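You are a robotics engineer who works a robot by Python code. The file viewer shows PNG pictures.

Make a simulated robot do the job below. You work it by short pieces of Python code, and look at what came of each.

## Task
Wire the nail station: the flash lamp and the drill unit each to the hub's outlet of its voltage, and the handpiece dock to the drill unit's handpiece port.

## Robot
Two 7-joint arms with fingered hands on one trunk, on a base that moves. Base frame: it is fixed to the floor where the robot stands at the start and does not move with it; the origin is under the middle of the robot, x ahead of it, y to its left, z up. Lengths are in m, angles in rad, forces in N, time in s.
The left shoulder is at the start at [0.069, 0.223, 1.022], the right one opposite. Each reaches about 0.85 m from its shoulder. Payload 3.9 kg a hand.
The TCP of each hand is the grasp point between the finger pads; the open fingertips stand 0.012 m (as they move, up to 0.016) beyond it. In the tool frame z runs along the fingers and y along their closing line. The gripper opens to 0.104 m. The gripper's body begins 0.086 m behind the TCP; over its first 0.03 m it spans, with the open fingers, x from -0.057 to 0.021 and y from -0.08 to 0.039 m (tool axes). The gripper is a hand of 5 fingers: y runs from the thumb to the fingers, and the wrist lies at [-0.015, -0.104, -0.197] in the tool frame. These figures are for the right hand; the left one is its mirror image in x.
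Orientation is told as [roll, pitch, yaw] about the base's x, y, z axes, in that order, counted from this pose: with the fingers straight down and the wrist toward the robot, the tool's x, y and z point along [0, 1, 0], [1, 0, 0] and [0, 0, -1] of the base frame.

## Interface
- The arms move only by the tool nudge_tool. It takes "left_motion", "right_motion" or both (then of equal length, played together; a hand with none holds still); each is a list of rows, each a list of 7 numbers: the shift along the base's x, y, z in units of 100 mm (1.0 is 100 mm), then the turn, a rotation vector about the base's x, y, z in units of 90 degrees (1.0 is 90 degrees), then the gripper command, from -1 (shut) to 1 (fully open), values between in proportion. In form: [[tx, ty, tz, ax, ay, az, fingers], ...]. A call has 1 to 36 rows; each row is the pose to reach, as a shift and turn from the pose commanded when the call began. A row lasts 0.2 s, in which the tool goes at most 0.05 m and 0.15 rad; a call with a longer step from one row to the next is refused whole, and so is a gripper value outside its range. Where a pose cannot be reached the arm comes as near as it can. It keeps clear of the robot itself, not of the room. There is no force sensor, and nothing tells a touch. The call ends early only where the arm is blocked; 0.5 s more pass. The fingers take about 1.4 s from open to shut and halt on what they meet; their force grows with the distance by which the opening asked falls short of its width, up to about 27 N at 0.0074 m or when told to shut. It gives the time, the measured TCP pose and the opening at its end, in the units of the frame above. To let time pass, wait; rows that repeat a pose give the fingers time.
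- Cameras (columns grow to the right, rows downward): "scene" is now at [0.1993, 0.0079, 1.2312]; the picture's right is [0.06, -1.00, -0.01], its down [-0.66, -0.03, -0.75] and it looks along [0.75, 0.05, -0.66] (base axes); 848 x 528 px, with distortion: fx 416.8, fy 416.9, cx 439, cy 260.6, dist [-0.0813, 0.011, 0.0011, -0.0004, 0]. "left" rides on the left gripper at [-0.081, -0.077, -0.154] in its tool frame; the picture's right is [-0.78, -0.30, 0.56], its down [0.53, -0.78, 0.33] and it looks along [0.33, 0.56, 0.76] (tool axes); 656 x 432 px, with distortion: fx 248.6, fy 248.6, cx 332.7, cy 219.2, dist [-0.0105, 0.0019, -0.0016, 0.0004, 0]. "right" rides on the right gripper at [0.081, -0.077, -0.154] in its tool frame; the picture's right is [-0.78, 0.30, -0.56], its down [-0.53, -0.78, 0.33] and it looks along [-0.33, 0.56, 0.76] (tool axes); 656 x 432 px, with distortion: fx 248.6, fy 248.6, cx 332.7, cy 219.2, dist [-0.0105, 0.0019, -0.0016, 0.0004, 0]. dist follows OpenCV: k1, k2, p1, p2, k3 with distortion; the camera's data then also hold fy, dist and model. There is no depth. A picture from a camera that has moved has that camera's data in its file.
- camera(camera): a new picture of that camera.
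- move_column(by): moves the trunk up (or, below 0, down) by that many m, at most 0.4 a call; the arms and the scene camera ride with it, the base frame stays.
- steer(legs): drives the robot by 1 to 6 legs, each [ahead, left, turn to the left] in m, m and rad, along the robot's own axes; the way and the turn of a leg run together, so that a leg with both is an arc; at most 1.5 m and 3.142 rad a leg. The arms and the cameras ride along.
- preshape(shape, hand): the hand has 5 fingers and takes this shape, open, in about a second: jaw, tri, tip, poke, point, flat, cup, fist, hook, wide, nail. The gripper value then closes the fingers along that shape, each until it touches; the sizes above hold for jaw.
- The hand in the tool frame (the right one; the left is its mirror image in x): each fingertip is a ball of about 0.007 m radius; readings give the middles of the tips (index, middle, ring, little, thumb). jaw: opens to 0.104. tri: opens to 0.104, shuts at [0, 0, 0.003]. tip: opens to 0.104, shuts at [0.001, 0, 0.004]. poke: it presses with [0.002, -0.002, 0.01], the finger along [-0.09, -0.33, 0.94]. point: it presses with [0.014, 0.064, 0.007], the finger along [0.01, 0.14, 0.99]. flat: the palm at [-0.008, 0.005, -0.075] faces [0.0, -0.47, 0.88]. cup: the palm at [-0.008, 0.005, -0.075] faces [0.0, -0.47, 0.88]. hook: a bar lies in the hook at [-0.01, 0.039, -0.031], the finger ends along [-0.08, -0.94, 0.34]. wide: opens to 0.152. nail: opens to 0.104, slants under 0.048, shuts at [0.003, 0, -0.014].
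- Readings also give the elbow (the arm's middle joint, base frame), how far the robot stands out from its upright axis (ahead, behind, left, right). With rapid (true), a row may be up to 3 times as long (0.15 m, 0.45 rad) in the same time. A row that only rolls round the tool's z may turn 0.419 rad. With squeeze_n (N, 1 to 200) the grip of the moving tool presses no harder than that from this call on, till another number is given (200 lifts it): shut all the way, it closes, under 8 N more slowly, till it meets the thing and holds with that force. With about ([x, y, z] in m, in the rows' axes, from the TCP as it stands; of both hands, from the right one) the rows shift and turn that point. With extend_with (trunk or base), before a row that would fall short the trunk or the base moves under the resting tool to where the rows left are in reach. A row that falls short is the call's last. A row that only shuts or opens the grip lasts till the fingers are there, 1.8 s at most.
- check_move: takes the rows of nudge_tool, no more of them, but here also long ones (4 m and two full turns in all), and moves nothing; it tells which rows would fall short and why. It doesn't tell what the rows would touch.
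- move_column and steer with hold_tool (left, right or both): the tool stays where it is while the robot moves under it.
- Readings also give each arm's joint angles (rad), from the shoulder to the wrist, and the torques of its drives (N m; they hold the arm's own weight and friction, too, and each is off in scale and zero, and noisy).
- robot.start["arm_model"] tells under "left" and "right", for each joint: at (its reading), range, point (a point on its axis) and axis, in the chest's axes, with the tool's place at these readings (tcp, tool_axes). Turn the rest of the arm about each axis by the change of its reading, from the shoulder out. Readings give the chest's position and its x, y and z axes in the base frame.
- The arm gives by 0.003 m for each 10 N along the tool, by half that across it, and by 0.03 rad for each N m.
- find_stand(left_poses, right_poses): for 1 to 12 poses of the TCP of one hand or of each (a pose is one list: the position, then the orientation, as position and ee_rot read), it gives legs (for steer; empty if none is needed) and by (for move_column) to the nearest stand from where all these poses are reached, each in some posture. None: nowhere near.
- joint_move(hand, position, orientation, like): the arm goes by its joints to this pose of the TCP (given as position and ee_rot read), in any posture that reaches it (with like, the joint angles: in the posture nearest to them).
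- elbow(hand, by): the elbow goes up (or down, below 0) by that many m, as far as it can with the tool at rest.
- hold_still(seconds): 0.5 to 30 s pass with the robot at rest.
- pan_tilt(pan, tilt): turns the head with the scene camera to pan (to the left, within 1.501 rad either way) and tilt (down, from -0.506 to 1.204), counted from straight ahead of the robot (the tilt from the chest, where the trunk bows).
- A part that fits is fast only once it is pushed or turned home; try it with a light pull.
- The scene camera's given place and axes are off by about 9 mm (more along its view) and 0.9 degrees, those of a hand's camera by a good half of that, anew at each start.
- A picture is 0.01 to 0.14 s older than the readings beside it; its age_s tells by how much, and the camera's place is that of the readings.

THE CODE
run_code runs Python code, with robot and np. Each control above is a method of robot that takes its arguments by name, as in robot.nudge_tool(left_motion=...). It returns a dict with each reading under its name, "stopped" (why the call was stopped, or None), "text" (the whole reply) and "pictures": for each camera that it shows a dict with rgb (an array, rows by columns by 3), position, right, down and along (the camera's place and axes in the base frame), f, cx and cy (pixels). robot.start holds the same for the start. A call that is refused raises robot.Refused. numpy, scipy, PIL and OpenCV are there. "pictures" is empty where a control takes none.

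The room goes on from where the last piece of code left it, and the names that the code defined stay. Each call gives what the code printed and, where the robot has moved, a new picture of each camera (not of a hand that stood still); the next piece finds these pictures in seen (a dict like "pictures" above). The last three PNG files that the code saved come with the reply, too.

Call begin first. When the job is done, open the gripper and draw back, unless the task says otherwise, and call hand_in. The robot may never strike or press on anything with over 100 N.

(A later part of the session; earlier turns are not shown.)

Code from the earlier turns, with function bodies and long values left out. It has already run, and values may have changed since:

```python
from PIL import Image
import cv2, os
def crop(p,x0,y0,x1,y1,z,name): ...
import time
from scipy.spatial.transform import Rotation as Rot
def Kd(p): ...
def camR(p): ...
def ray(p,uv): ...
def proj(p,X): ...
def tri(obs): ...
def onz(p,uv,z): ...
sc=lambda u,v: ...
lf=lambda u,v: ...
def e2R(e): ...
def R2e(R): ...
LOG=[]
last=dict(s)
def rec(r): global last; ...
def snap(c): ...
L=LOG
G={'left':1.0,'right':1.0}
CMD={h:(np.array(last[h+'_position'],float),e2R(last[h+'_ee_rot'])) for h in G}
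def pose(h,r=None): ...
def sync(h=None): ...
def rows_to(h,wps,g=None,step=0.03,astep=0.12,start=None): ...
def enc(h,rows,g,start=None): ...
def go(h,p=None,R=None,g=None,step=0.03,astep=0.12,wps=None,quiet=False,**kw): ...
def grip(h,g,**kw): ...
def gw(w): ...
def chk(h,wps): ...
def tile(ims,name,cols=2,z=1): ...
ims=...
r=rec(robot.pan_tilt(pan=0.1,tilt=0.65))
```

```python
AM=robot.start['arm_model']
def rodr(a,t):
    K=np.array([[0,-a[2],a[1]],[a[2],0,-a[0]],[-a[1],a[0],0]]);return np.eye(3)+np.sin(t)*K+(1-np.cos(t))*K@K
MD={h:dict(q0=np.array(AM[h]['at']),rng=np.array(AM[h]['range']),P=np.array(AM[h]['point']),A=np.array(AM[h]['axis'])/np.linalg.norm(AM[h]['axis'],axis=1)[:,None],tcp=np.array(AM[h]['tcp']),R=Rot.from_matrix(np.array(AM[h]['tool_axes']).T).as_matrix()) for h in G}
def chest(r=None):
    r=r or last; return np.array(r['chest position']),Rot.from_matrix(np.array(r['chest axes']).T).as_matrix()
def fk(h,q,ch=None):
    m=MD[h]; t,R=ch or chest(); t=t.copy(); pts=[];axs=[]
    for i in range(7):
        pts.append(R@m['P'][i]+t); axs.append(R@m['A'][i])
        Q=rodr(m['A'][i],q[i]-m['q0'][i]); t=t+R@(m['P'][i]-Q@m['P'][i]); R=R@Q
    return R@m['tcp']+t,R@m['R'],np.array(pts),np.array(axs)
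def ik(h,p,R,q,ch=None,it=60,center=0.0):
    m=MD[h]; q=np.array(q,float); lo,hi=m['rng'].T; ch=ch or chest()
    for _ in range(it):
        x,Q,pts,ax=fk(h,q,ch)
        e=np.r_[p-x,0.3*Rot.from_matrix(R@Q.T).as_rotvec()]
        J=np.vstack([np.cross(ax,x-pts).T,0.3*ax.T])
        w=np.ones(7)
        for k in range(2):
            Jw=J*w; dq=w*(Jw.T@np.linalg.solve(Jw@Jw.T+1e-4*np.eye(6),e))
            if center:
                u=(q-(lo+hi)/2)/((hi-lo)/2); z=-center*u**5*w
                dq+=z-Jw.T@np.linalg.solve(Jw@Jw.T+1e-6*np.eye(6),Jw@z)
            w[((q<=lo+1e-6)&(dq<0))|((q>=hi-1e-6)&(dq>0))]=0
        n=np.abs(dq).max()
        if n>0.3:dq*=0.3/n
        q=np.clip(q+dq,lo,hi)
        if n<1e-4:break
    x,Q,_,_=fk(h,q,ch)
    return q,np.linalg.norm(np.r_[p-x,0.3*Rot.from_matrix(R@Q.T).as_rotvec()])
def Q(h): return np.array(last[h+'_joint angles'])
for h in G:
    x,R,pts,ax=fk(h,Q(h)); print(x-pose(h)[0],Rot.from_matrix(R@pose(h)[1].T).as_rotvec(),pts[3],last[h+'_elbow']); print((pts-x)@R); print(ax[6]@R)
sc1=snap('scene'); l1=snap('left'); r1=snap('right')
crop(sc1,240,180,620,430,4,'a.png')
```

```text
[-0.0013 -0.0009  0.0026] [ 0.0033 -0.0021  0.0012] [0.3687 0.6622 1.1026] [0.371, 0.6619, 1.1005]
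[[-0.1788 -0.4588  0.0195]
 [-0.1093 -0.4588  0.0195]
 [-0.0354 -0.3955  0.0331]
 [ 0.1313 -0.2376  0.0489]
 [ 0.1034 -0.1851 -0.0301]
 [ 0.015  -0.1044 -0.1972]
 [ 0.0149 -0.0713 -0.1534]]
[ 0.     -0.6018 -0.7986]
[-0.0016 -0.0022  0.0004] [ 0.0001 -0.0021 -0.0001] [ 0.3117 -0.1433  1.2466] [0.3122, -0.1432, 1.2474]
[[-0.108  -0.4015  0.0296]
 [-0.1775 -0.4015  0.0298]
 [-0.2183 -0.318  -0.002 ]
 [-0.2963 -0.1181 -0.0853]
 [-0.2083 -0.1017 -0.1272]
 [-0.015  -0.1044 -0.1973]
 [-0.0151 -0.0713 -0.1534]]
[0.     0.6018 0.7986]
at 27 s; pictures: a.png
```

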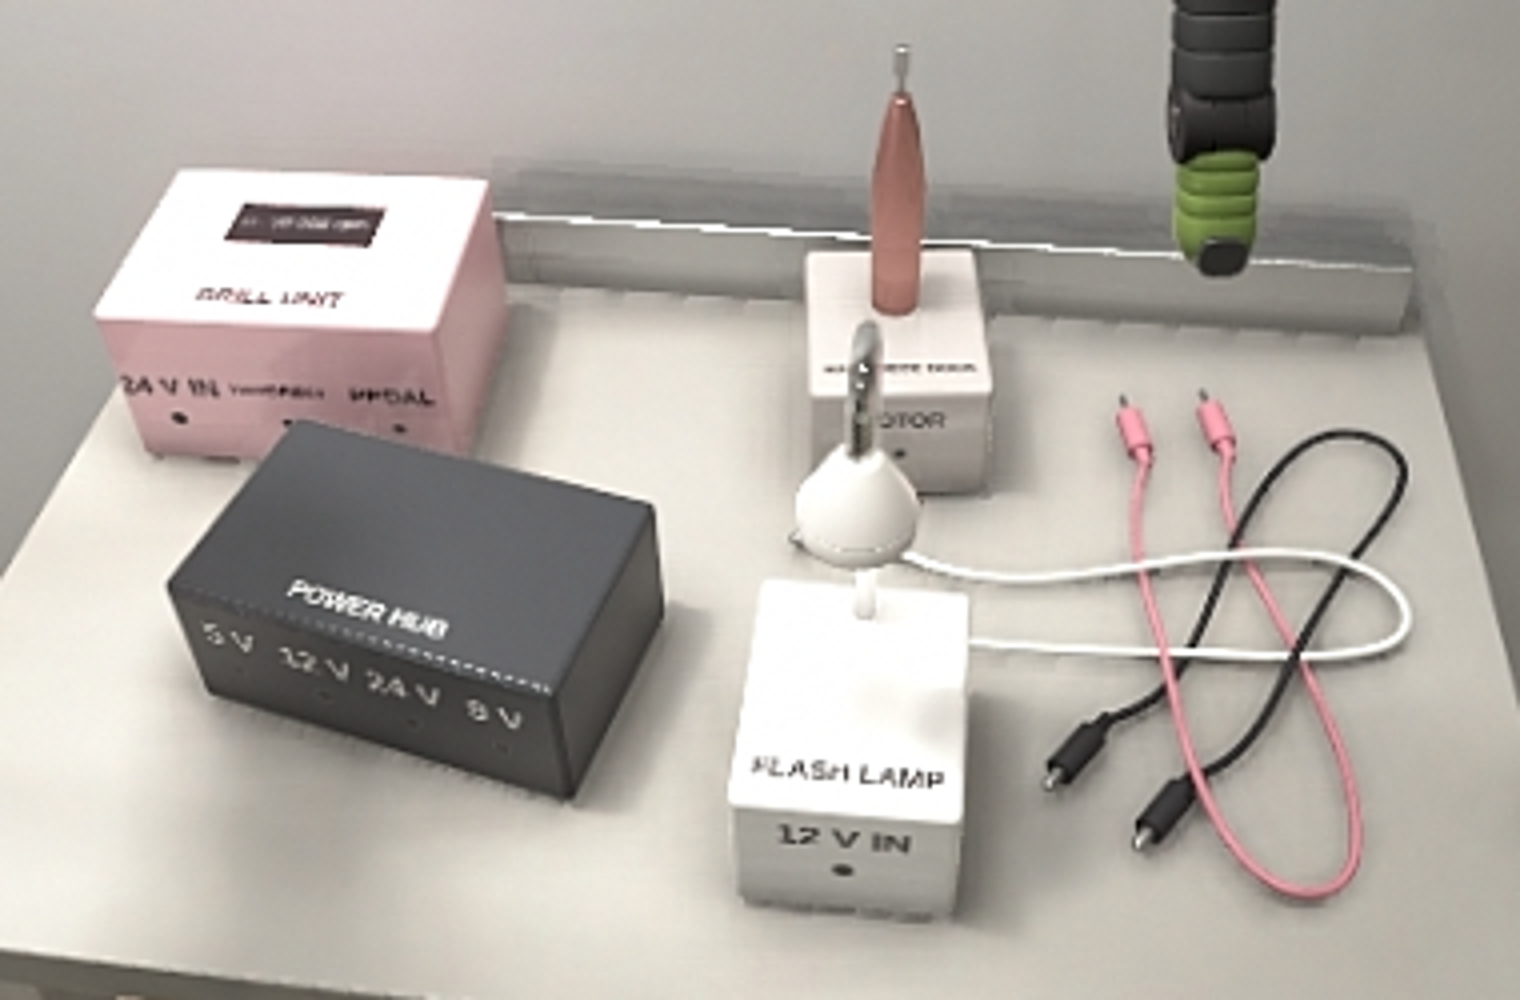

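```python
s1=lambda u,v:(240+u/4,180+v/4)
ZT=0.785
C={'drill':[((128,291),(96,316)),((403,316),(434,331)),((517,195),(487,181)),((262,180),(179,171))],
 'hub':[((86,518),(167,585)),((360,641),(555,697)),((510,460),(654,505)),((268,390),(300,420))],
 'lamp':[((483,745),(729,803)),((692,785),(964,822)),((800,577),(968,595)),((612,550),(763,580))],
 'dock':[((742,397),(809,393)),((917,405),(993,395)),((958,281),(972,251)),((798,277),(806,253))]}
for k,v in C.items():
    for a,b in v: print(k,*tri([(L[0],sc(*a)),(sc1,s1(*b))]))
for n,a,b in [('lampport',(608,830),(842,870)),('dockport',(838,464),(899,453)),('24in',(215,396),(179,417)),('pedal',(396,416),(400,429)),('blk1',(880,775),(1052,782)),('blk2',(942,843),(1142,843)),('pk1',(1096,440),(1123,400)),('bit',(818,48),(902,47)),('lampfoot',(688,588),(865,614)),('lampshadetop',(530,368),(860,452)),('railtopR',(1408,330),(1410,266))]:
    print(n,*tri([(L[0],sc(*a)),(sc1,s1(*b))]))
```

```text
drill [0.737  0.5183 0.8691] [array([-0.3,  0.7]), array([ 0.2, -0.7])]
drill [0.7152 0.3657 0.8719] [array([-0.2,  0.7]), array([ 0.2, -0.6])]
drill [0.8207 0.3525 0.8733] [array([-0.3,  0.8]), array([ 0.2, -0.7])]
drill [0.8443 0.5064 0.8687] [array([-0.2,  0.6]), array([ 0.2, -0.5])]
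hub [0.5956 0.4577 0.8529] [array([-0.4,  0.9]), array([ 0.2, -0.9])]
hub [0.5327 0.3047 0.8578] [array([-0.2,  0.4]), array([ 0.1, -0.4])]
hub [0.6032 0.2687 0.882 ] [array([-0.8,  2.1]), array([ 0.5, -1.9])]
hub [0.6815 0.421  0.8545] [array([-0.2,  0.6]), array([ 0.1, -0.6])]
lamp [0.492  0.2441 0.8521] [array([-0.5,  1.6]), array([ 0.2, -1.4])]
lamp [0.4776 0.1664 0.8561] [array([-0.4,  1.4]), array([ 0.2, -1.2])]
lamp [0.5745 0.1529 0.8553] [array([-0.4,  1.3]), array([ 0.2, -1.2])]
lamp [0.587  0.2294 0.8538] [array([-0.4,  1.2]), array([ 0.2, -1.1])]
dock [0.6925 0.2065 0.8484] [array([-0.2,  0.5]), array([ 0.1, -0.4])]
dock [0.6858 0.128  0.8507] [array([-0.4,  1. ]), array([ 0.3, -0.9])]
dock [0.7835 0.1245 0.8505] [array([-0.3,  0.9]), array([ 0.3, -0.8])]
dock [0.7856 0.2028 0.8503] [array([-0.2,  0.6]), array([ 0.2, -0.5])]
lampport [0.4839 0.206  0.8192] [array([-0.5,  1.5]), array([ 0.2, -1.4])]
dockport [0.6865 0.1671 0.8162] [array([-0.3,  0.8]), array([ 0.2, -0.7])]
24in [0.7317 0.4948 0.8107] [array([-0.2,  0.6]), array([ 0.2, -0.6])]
pedal [0.7164 0.3901 0.8129] [array([-0.2,  0.7]), array([ 0.2, -0.6])]
blk1 [0.5309 0.1223 0.7956] [array([-0.5,  1.7]), array([ 0.2, -1.5])]
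blk2 [0.5007 0.0939 0.7982] [array([-0.4,  1.4]), array([ 0.1, -1.2])]
pk1 [0.7345 0.0557 0.7957] [array([-0.2,  0.5]), array([ 0.1, -0.4])]
bit [0.7492 0.1658 0.9843] [array([-0.2,  0.5]), array([ 0.2, -0.5])]
lampfoot [0.5656 0.1925 0.857 ] [array([-0.3,  1. ]), array([ 0.2, -0.9])]
lampshadetop [0.5228 0.2    0.9875] [array([-0.5,  1.5]), array([ 0.3, -1.3])]
railtopR [ 0.7837 -0.092   0.8302] [array([-0.1,  0.2]), array([ 0.1, -0.2])]
at 27 s; pictures: none, as the robot has not moved
```

```python
# boxes: cx,cy,yaw,half depth,half width,top
BOX={'drill':[0.779,0.436,-0.137,0.055,0.078,0.871],'hub':[0.606,0.363,-0.39,0.047,0.083,0.856],'lamp':[0.533,0.198,-0.16,0.049,0.04,0.855],'dock':[0.737,0.165,-0.06,0.048,0.04,0.85]}
TY=-0.155; TN=np.array([np.cos(TY),np.sin(TY),0]); TL=np.array([-np.sin(TY),np.cos(TY),0])
CAPS={'handpiece':([0.749,0.166,0.85],[0.749,0.166,0.985],0.012),'stem':([0.566,0.193,0.855],[0.566,0.193,0.99],0.006),'arc':([0.56,0.194,1.012],[0.53,0.199,1.012],0.012),'shade':([0.523,0.2,0.958],[0.523,0.2,0.975],0.028)}
def sdbox(X,c,yaw,hs):
    d=X-c; cs,sn=np.cos(yaw),np.sin(yaw)
    l=np.abs(np.c_[d[:,0]*cs+d[:,1]*sn,-d[:,0]*sn+d[:,1]*cs,d[:,2]])-hs
    return np.linalg.norm(np.maximum(l,0),axis=1)+np.minimum(l.max(1),0)
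def sdcap(X,a,b,r):
    a=np.array(a);b=np.array(b);t=np.clip((X-a)@(b-a)/((b-a)@(b-a)+1e-12),0,1)
    return np.linalg.norm(X-a-t[:,None]*(b-a),axis=1)-r
def sds(X):
    o={}
    for k,b in BOX.items(): o[k]=sdbox(X,np.array([b[0],b[1],(b[5]+ZT)/2]),b[2],np.array([b[3],b[4],(b[5]-ZT)/2]))
    for k,c in CAPS.items(): o[k]=sdcap(X,*c)
    o['table']=sdbox(X,np.array([0.647,0.243,ZT-0.2]),TY,np.array([0.205,0.33,0.2]))
    o['wall']=(np.array([0.79,-0.10,0])-X)@TN+0.005
    return o
CAMT=np.array([0.081,-0.077,-0.154]); CAMR=Rot.from_matrix(np.array([[-0.78,0.30,-0.56],[-0.53,-0.78,0.33],[-0.33,0.56,0.76]]).T).as_matrix()
def camtool(h):
    p=[x for x in LOG if x['cam']==h][0]; x,R=pose(h,p['rd'])
    return R.T@(p['position']-x),R.T@camR(p)
CT={h:camtool(h) for h in G}; print(CT)
def handsph(h,w=0.014,shape='tri'):
    y=w/2+0.007
    S=[[-0.015,-0.104,-0.197,0.06],[-0.015,-0.071,-0.153,0.045],[-0.015,-0.04,-0.118,0.04],[-0.003,-0.008,-0.1,0.028],[-0.032,-0.008,-0.1,0.028],
       [0.012,0.022,-0.082,0.014],[-0.008,0.024,-0.082,0.014],[-0.028,0.022,-0.082,0.014],[-0.046,0.015,-0.088,0.013],
       [0.002,-0.036,-0.08,0.021],[0.002,-0.03-y*0.3,-0.048,0.014],[0,-0.015-y*0.75,-0.02,0.011],[0,-y,0.003,0.008],
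       [0.011,0.025+y*0.4,-0.04,0.011],[0.009,0.012+y*0.8,-0.016,0.009],[0.008,y,0.004,0.008],
       [-0.009,0.025+y*0.4,-0.04,0.011],[-0.009,0.012+y*0.8,-0.016,0.009],[-0.009,y,0.004,0.008],
       [-0.027,0.018,-0.04,0.012],[-0.025,-0.005,-0.048,0.012],[-0.043,0.012,-0.05,0.012],[-0.038,-0.007,-0.058,0.011],
       [0.087,-0.086,-0.166,0.032],[0.05,-0.08,-0.16,0.02]]
    S=np.array(S)
    if h=='left': S[:,0]*=-1
    return S
def armsph(h,q,ch=None,w=0.014,pr=None):
    x,R,pts,ax=fk(h,q,ch)
    if pr is not None: x,R=pr
    S=handsph(h,w); X=np.c_[S[:,:3]@R.T+x,S[:,3]]
    t=np.linspace(0,1,6)[:,None]
    fa=np.c_[pts[3]*(1-t)+pts[5]*t,np.full(6,0.058)]; ua=np.c_[pts[1]*(1-t)+pts[3]*t,np.full(6,0.07)]
    return np.vstack([X,fa,ua])
def clear(S,skip=()):
    o=sds(S[:,:3]); best=(9,None,None)
    for k,d in o.items():
        if k in skip: continue
        d=d-S[:,3]; i=d.argmin()
        if d[i]<best[0]: best=(round(float(d[i]),4),k,int(i))
    return best
def sdist(A,B): return float((np.linalg.norm(A[:,None,:3]-B[None,:,:3],axis=2)-A[:,None,3]-B[None,:,3]).min())
def oth(h): return 'left' if h=='right' else 'right'
def simpath(h,wps,q=None,start=None,w=None,skip=(),other=True,step=0.02):
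    q=Q(h) if q is None else q; ch=chest(); w=(G[h]+1)/2*0.104 if w is None else w
    B=armsph(oth(h),Q(oth(h)),ch,last[oth(h)+'_grip_width']) if other is True else other
    worst=(9,);we=0;wd=9
    for i,(p,R) in enumerate(rows_to(h,wps,step=step,astep=0.12,start=start)):
        q,e=ik(h,p,R,q,ch,it=15,center=0.03); we=max(we,e)
        S=armsph(h,q,ch,w,(p,R)); c=clear(S,skip)
        if c[0]<worst[0]: worst=c+(i,)
        if B is not None: wd=min(wd,sdist(S,B))
    return dict(q=q,err=round(we,4),clear=worst,other=round(wd,3))
def E(r,p,y): return e2R(np.radians([r,p,y]))
def viewposes(h,cam,tgt,n=400,maxoff=28,q=None,w=0.014,minclear=0.025,B=None,top=5,seed=0):
    rng=np.random.default_rng(seed); cam=np.array(cam,float); d=np.array(tgt)-cam; dist=np.linalg.norm(d); d/=dist
    ct,cR=CT[h]; ch=chest(); out=[]; q=Q(h) if q is None else q; HS=handsph(h,w)[:-2]
    for _ in range(n):
        a=np.radians(maxoff)*np.sqrt(rng.random()); b=rng.random()*2*np.pi
        v=cR@np.array([np.sin(a)*np.cos(b),np.sin(a)*np.sin(b),np.cos(a)])
        if (sdcap(HS[:,:3],ct,ct+v*dist,0)-HS[:,3]).min()<0.02: continue
        R=Rot.from_rotvec(d*rng.uniform(-np.pi,np.pi)).as_matrix()@Rot.align_vectors([d],[v])[0].as_matrix()
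        p=cam-R@ct; S=handsph(h,w); S=np.c_[S[:,:3]@R.T+p,S[:,3]]
        if clear(S)[0]<minclear: continue
        qq,e=ik(h,p,R,q,ch,it=30,center=0.03)
        if e>0.002: continue
        S=armsph(h,qq,ch,w); c=clear(S)
        if c[0]<minclear: continue
        if B is not None and sdist(S,B)<0.03: continue
        lo,hi=MD[h]['rng'].T; mg=np.minimum(qq-lo,hi-qq).min()
        out.append((np.linalg.norm(qq-q)+max(0,0.3-mg)*5+a*0.5+max(0,0.05-c[0])*20,p,R,qq,c,np.degrees(a)))
    out.sort(key=lambda x:x[0]); return out[:top]
t=time.time()
for o in viewposes('left',[0.42,0.44,0.92],[0.56,0.38,0.815]): print(round(o[0],2),o[1],np.degrees(R2e(o[2])).round(),o[3],o[4],o[5])
print(time.time()-t)
```

```text
{'left': (array([-0.0815, -0.0773, -0.1537]), array([[-0.7759,  0.5354,  0.3336],
       [-0.2963, -0.7762,  0.5565],
       [ 0.5569,  0.333 ,  0.7609]])), 'right': (array([ 0.083 , -0.078 , -0.1514]), array([[-0.7763, -0.5354, -0.3328],
       [ 0.297 , -0.7762,  0.5561],
       [-0.5561,  0.3328,  0.7616]]))}
2.54 [0.5949 0.3648 0.9183] [ 71.  21. -88.] [ 0.8091  1.0098 -0.9845  2.2279  0.3306 -0.9004 -0.7413] (0.041, 'hub', 15) 27.888101606381404
2.58 [0.6051 0.3991 0.9023] [ 54.  -4. -78.] [ 0.5718  1.052  -0.6821  2.142   0.5224 -0.7092 -0.4389] (0.0304, 'hub', 15) 26.964798535157925
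2.8 [0.5977 0.3718 0.9147] [ 78.  36. -82.] [ 0.9516  0.9615 -1.19    2.2304  0.1837 -1.1094 -0.7965] (0.0277, 'hub', 13) 24.22038039727236
2.98 [0.5889 0.3524 0.9137] [ 78.  36. -89.] [ 0.9247  0.9675 -1.1651  2.2451  0.2314 -1.026  -0.884 ] (0.0268, 'hub', 13) 25.35983656845977
0.1860966682434082
at 27 s; pictures: none, as the robot has not moved
```

```python
G['left']=gw(0.012)
rec(robot.preshape(shape='tri',hand='right')); G['right']=gw(0.012); grip('right',gw(0.012))
def safe_go(h,wps,minclear=0.015,skip=(),minother=0.02,**kw):
    r=simpath(h,wps,skip=skip)
    if r['err']>0.004 or r['clear'][0]<minclear or r['other']<minother:
        print('NOT SAFE',r); return None
    return go(h,wps=wps,**kw)
def path_to(h,p,R,minclear=0.018,w=None):
    p0,Ra=CMD[h]; c=[[(p,R)]]
    for dz in [0.04,0.08,0.13,0.2]:
        z=max(p[2],p0[2])
        for zz in [p[2]+dz,z+dz]:
            c.append([(np.r_[p[:2],zz],R),(p,R)])
            c.append([(np.r_[p0[:2],max(zz,p0[2])],Ra),(np.r_[p[:2],zz],R),(p,R)])
            for b in [0.1,0.2]:
                m=(p0+p)/2-TN*b; m[2]=zz; Rm=Rot.from_rotvec(Rot.from_matrix(R@Ra.T).as_rotvec()/2).as_matrix()@Ra
                c.append([(np.r_[p0[:2],max(zz,p0[2])],Ra),(m,Rm),(np.r_[p[:2],zz],R),(p,R)])
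    for wps in c:
        r=simpath(h,wps,w=w)
        if r['err']<0.003 and r['clear'][0]>=minclear and r['other']>0.025: return wps,r
    return None,r
def look(h,cam,tgt,**kw):
    B=armsph(oth(h),Q(oth(h)))
    for o in viewposes(h,cam,tgt,B=B,n=1000,top=8,**kw):
        wps,r=path_to(h,o[1],o[2])
        if wps:
            t=chk(h,rows_to(h,wps,step=0.1,astep=0.4))
            if 'short' in t and 'no row' not in t.lower(): print('chk:',t[:200]); continue
            go(h,wps=wps); return snap(h)
    print('no view'); return None
o=viewposes('left',[0.41,0.45,0.93],[0.56,0.38,0.815],n=1000)[0]
wps,r=path_to('left',o[1],o[2]); print(wps,r)
print(chk('left',rows_to('left',wps,step=0.1,astep=0.4)))
```

```text
right at [0.4724 0.1332 1.161 ] rpy [-0.1  0.1 -8.4] err mm [-1.1 -1.3  0.4] deg [0. 0. 0.] w 0.0108
[(array([0.5957, 0.4123, 0.9122]), array([[ 0.5609,  0.2308,  0.7951],
       [ 0.2248, -0.9667,  0.122 ],
       [ 0.7968,  0.1103, -0.5941]]))] {'q': array([ 0.7909,  1.2192, -0.9648,  2.1816,  0.4214, -0.6048, -0.1424]), 'err': np.float64(0.0), 'clear': (0.0409, 'hub', 15, 12), 'other': 0.143}
every row is in reach
left fingertips at the last pose, as now bent (base frame): [[0.598, 0.398, 0.906], [0.608, 0.402, 0.919], [0.565, 0.417, 0.965], [0.566, 0.42, 0.978], [0.596, 0.426, 0.91]]
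at 30 s; pictures: scene, right
```

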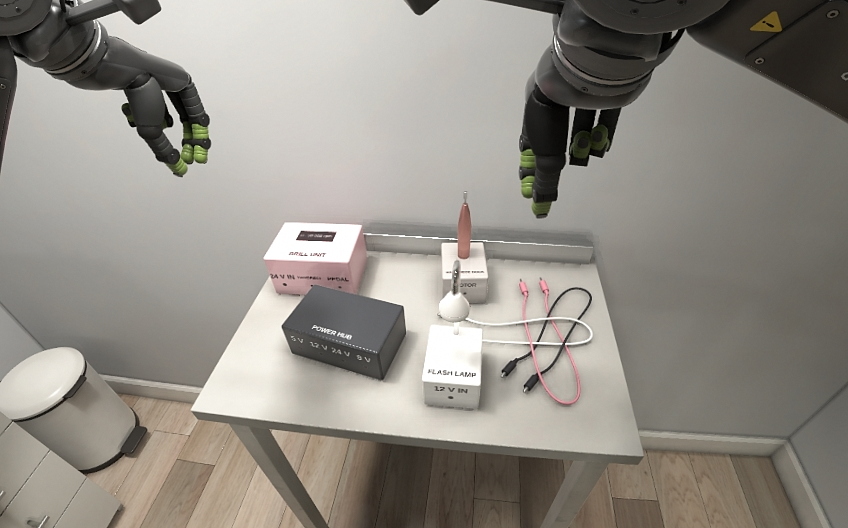

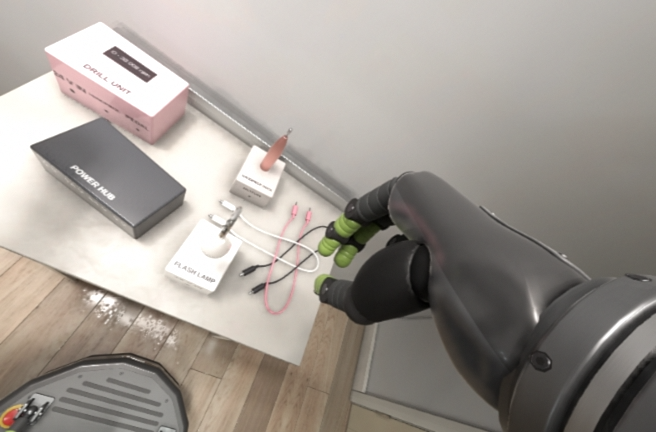

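```python
go('left',wps=wps); print(Q('left'),r['q']); p=snap('left'); print(p['id']); 
def view(p,X,half=80,z=6,name=None,gamma=1.0):
    u,v=proj(p,X); x0=int(max(0,min(u-half,p['rgb'].shape[1]-2*half))); y0=int(max(0,min(v-half,p['rgb'].shape[0]-2*half)))
    im=p['rgb'][y0:y0+2*half,x0:x0+2*half]
    if gamma!=1: im=(255*(im/255.)**gamma).astype(np.uint8)
    im=cv2.resize(im,None,fx=z,fy=z,interpolation=cv2.INTER_CUBIC)
    cv2.putText(im,f"#{p['id']} {p['cam']} x0={x0} y0={y0} z={z}",(5,18),0,0.6,(255,0,0),2)
    if name: Image.fromarray(im).save(name)
    return im
view(p,[0.56,0.38,0.815],120,5,'a.png',0.7);
```

```text
left at [0.5947 0.4121 0.9109] rpy [ 53.3  -6.4 -76.7] err mm [-1.  -0.2 -1.3] deg [-0.1 -0.  -0.1] w 0.0121
[ 0.614  1.164 -0.757  2.187  0.483 -0.644 -0.272] [ 0.7909  1.2192 -0.9648  2.1816  0.4214 -0.6048 -0.1424]
16
at 33 s; pictures: scene, left, a.png
```

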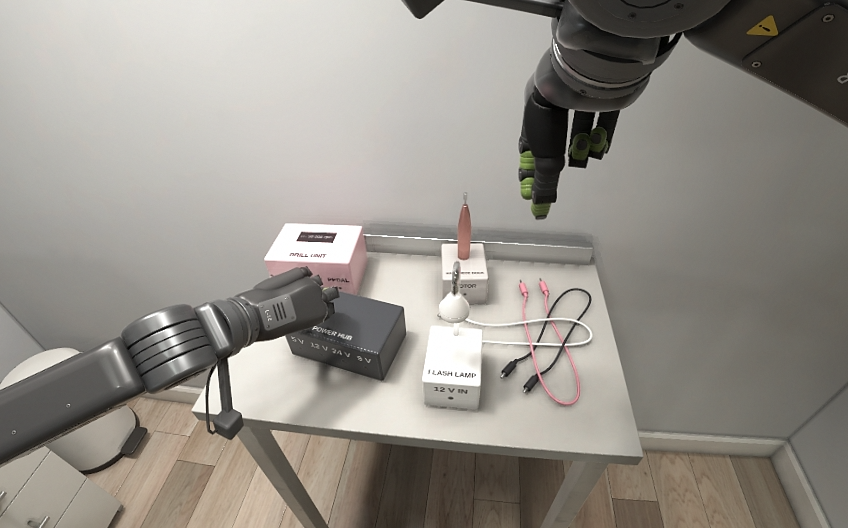

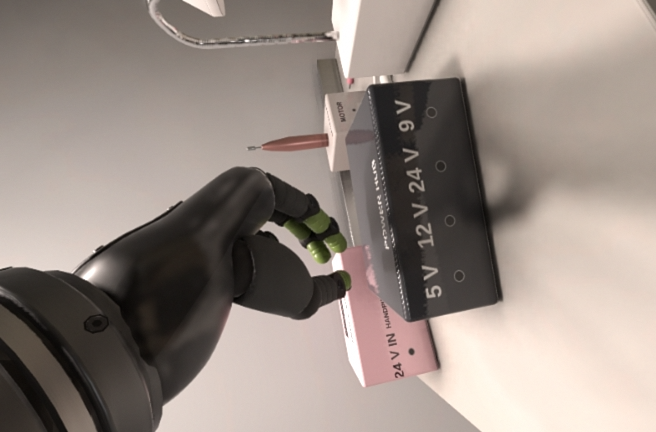

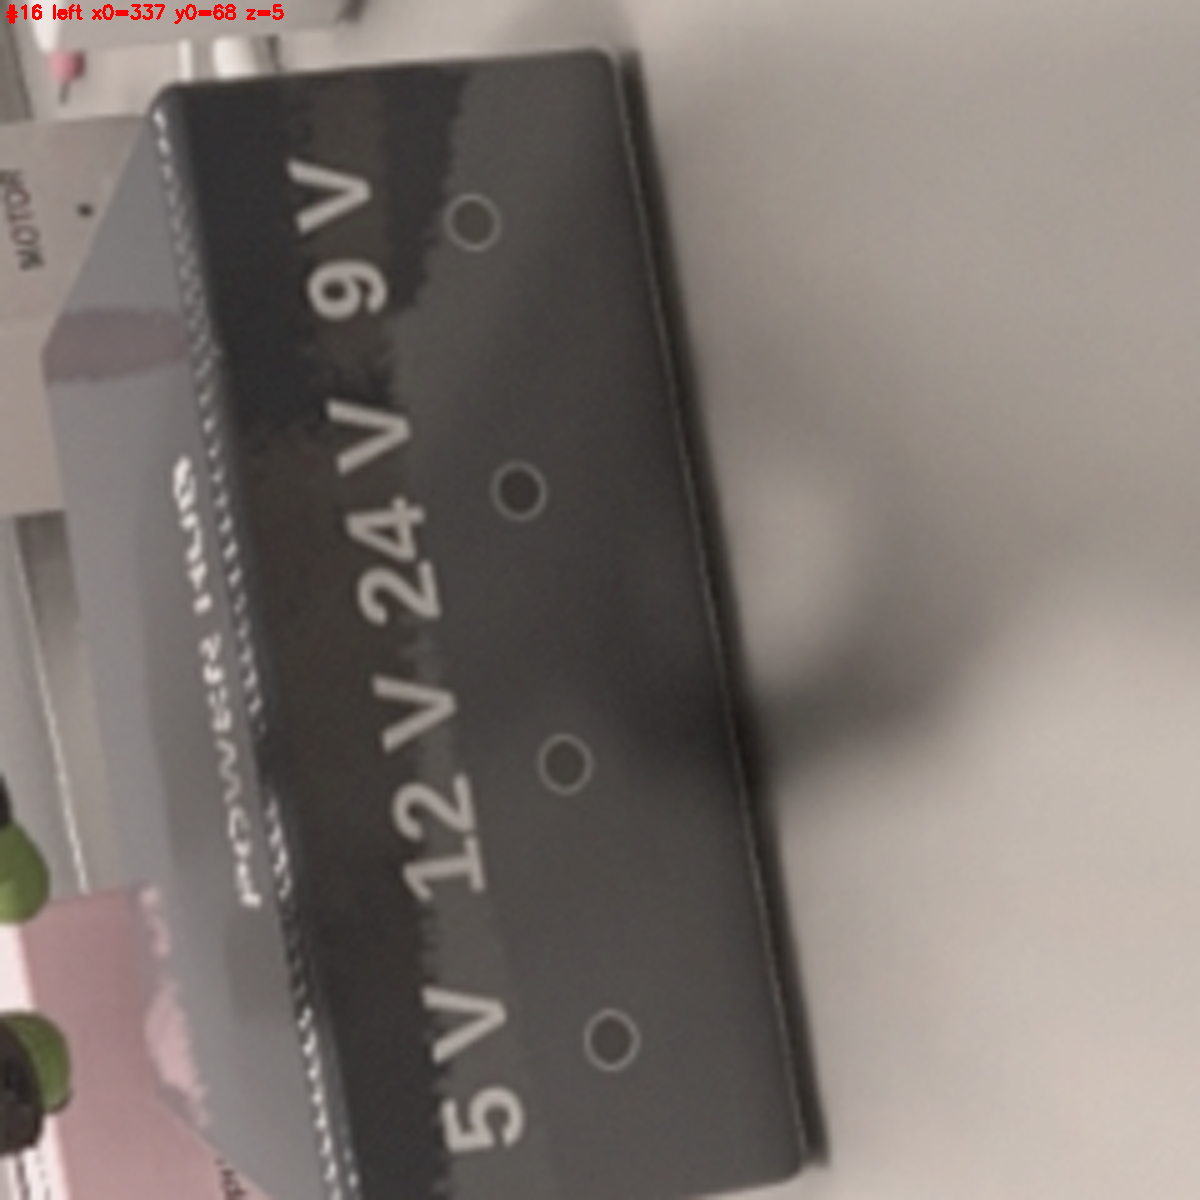

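```python
ids=[]
for cam,tgt in [([0.43,0.36,0.92],[0.56,0.38,0.815]),([0.47,0.56,0.93],[0.58,0.41,0.815]),([0.60,0.54,0.97],[0.725,0.45,0.815]),([0.60,0.42,1.0],[0.725,0.45,0.815]),([0.58,0.33,1.0],[0.69,0.2,0.815])]:
    p=look('left',cam,tgt)
    if p: ids.append(p['id']); print(p['id'],Q('left'))
tile([LOG[i] for i in ids],'a.png',2,1.3)
```

```text
no view
left at [0.5905 0.4122 0.9467] rpy [106.7  51.5 -91.5] err mm [-0.1 -1.3  1.3] deg [-0.  -0.  -0.3] w 0.0121
17 [ 0.752  1.328 -1.073  2.213  0.073 -0.386 -1.251]
left at [0.7383 0.4128 0.944 ] rpy [113.7  70.7 -77.5] err mm [-0.7 -0.1  1.9] deg [ 0. -0. -0.] w 0.0121
18 [ 1.196  0.981 -1.321  1.752  0.473 -0.634 -1.812]
left at [0.7739 0.4539 0.9329] rpy [ 57.   48.8 -65.8] err mm [-0.4 -1.4  0.7] deg [-0.2  0.1  0.1] w 0.0121
19 [ 1.306  0.534 -1.089  1.271  0.541 -1.407 -1.087]
left at [0.7478 0.3027 0.9122] rpy [ 45.   39.8 -90.2] err mm [ 1.4 -0.5  0.8] deg [-0.1  0.1 -0.1] w 0.0121
20 [ 1.281  0.356 -1.038  1.272  0.71  -1.363 -1.176]
at 43 s; pictures: scene, left, a.png
```

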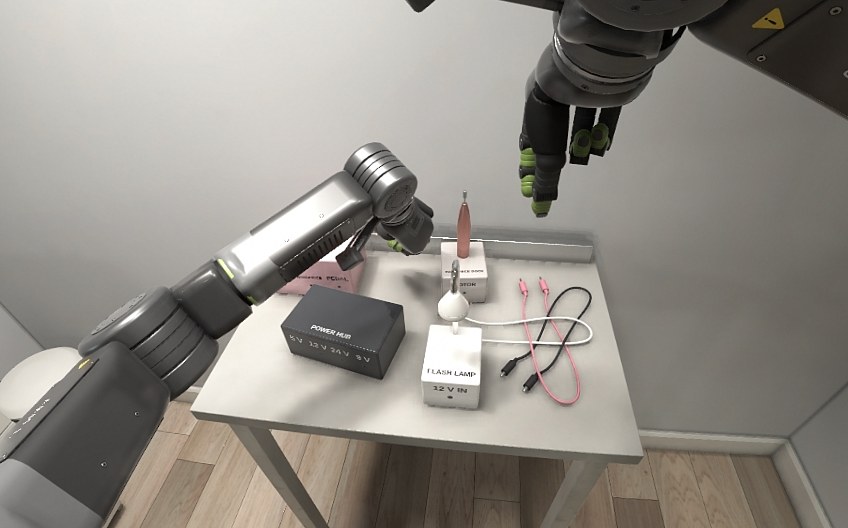

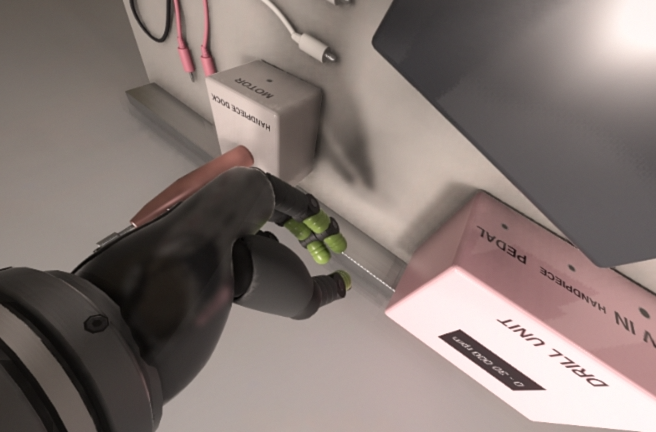

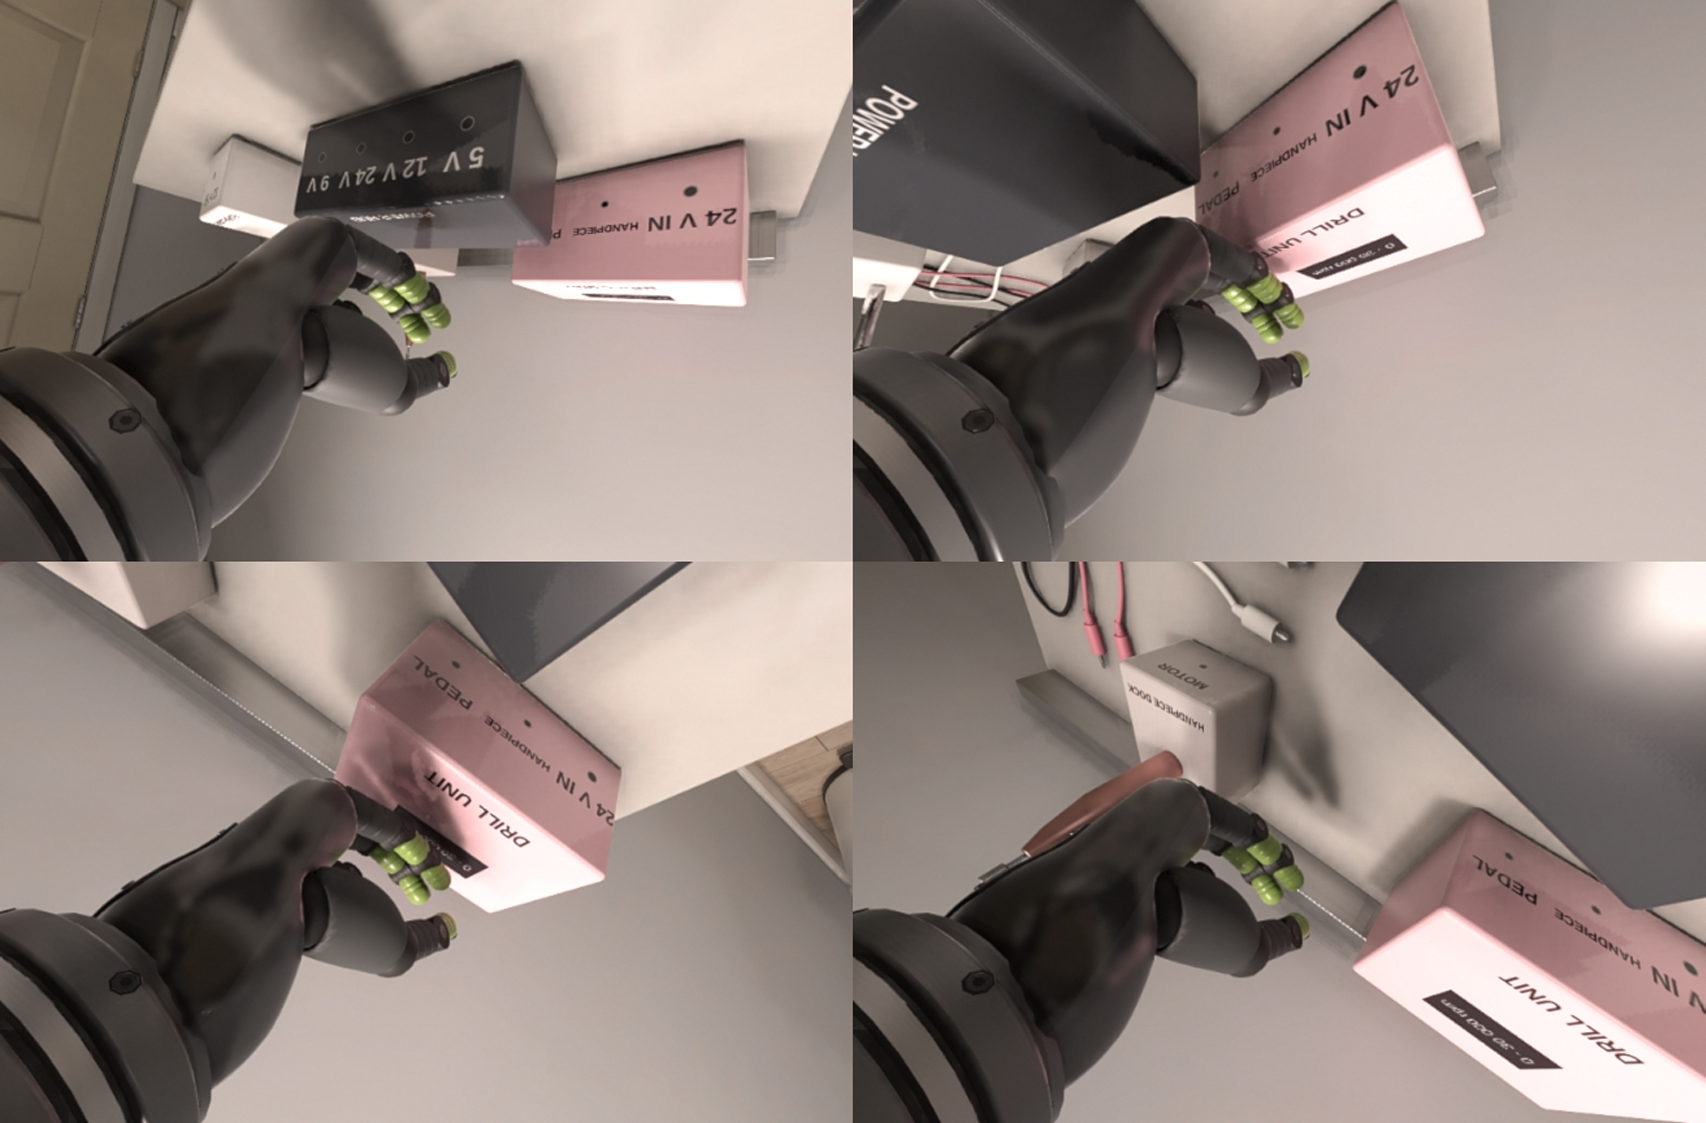

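```python
ids=[]
def goto(h,p,R,minclear=0.018,**kw):
    wps,r=path_to(h,np.array(p,float),R,minclear)
    if wps is None: print('no path',r); return None
    t=chk(h,rows_to(h,wps,step=0.1,astep=0.4))
    if not t.startswith('every row'): print('chk:',t[:400]); return None
    return go(h,wps=wps,**kw)
for p_,R_ in [([0.66,0.44,0.97],E(0,-15,-10)),([0.55,0.42,0.93],E(0,-35,10)),([0.52,0.42,0.93],E(20,-30,-20)),([0.56,0.55,1.08],E(0,-10,-10))]:
    if goto('left',p_,R_): p=snap('left'); ids.append(p['id'])
tile([LOG[i] for i in ids],'a.png',2,1.3); print(ids)
ids=[]
for p_,R_ in [([0.55,0.03,0.95],E(0,-10,-10)),([0.62,0.0,0.88],E(0,-15,-10)),([0.47,0.08,0.88],E(0,-40,0)),([0.45,0.10,0.87],E(-30,-40,20)),([0.66,0.06,0.87],E(0,-40,10)),([0.50,0.0,0.86],E(0,-10,20))]:
    if goto('right',p_,R_): p=snap('right'); ids.append(p['id'])
tile([LOG[i] for i in ids],'b.png',2,1.3); print(ids)
```

```text
left at [0.661  0.4392 0.9699] rpy [  0.2 -14.9  -9.8] err mm [ 1.  -0.8 -0.1] deg [0.2 0.1 0.2] w 0.0121
left at [0.5497 0.4201 0.9318] rpy [  0.2 -35.   10.2] err mm [-0.3  0.1  1.8] deg [0.2 0.1 0.3] w 0.0121
chk: left hand would fall short: row 2 (row 2: joint 4 at its end (1 is at the shoulder); short by 0.005 m and 0.052 rad; the last pose is in reach with the trunk moved by 0.05 m; with extend_with the robot looks for a place from which the rows are in reach)
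left fingertips at the last pose, as now bent (base frame): [[0.533, 0.409, 0.932], [0.535, 0.425, 0.937], [0.489, 0.436, 0.979], [0.486, 0.446, 0
left at [0.5599 0.5504 1.0827] rpy [ -0.1 -10.  -10.1] err mm [-0.1  0.4  2.7] deg [-0.1  0.  -0.1] w 0.012
[21, 22, 23]
right at [0.5491 0.0273 0.9506] rpy [-0.  -9.7 -9.6] err mm [-0.9 -2.7  0.6] deg [0.  0.3 0.4] w 0.0108
right at [ 0.6197 -0.0019  0.8807] rpy [ -0.3 -14.7  -9.6] err mm [-0.3 -1.9  0.7] deg [-0.2  0.3  0.4] w 0.0108
no path {'q': array([ 2.034 ,  0.0484, -2.5656,  2.3676, -2.8623,  1.7406, -0.492 ]), 'err': np.float64(0.0693), 'clear': (0.0526, 'shade', 23, 0), 'other': 0.204}
no path {'q': array([ 1.889 , -0.0785, -2.5656,  2.3298, -2.8623,  1.9846, -0.8115]), 'err': np.float64(0.0679), 'clear': (0.0526, 'shade', 23, 0), 'other': 0.172}
no path {'q': array([ 0.4905,  0.2527, -0.3807,  1.6876, -2.8623,  0.6522, -3.002 ]), 'err': np.float64(0.0943), 'clear': (0.037, 'shade', 23, 40), 'other': 0.26}
right at [ 0.4994 -0.0014  0.8594] rpy [  0.3 -10.2  19.8] err mm [-0.6 -1.4 -0.6] deg [ 0.3 -0.1 -0.1] w 0.0108
[24, 25, 26]
at 56 s; pictures: scene, right, left, a.png, b.png
```

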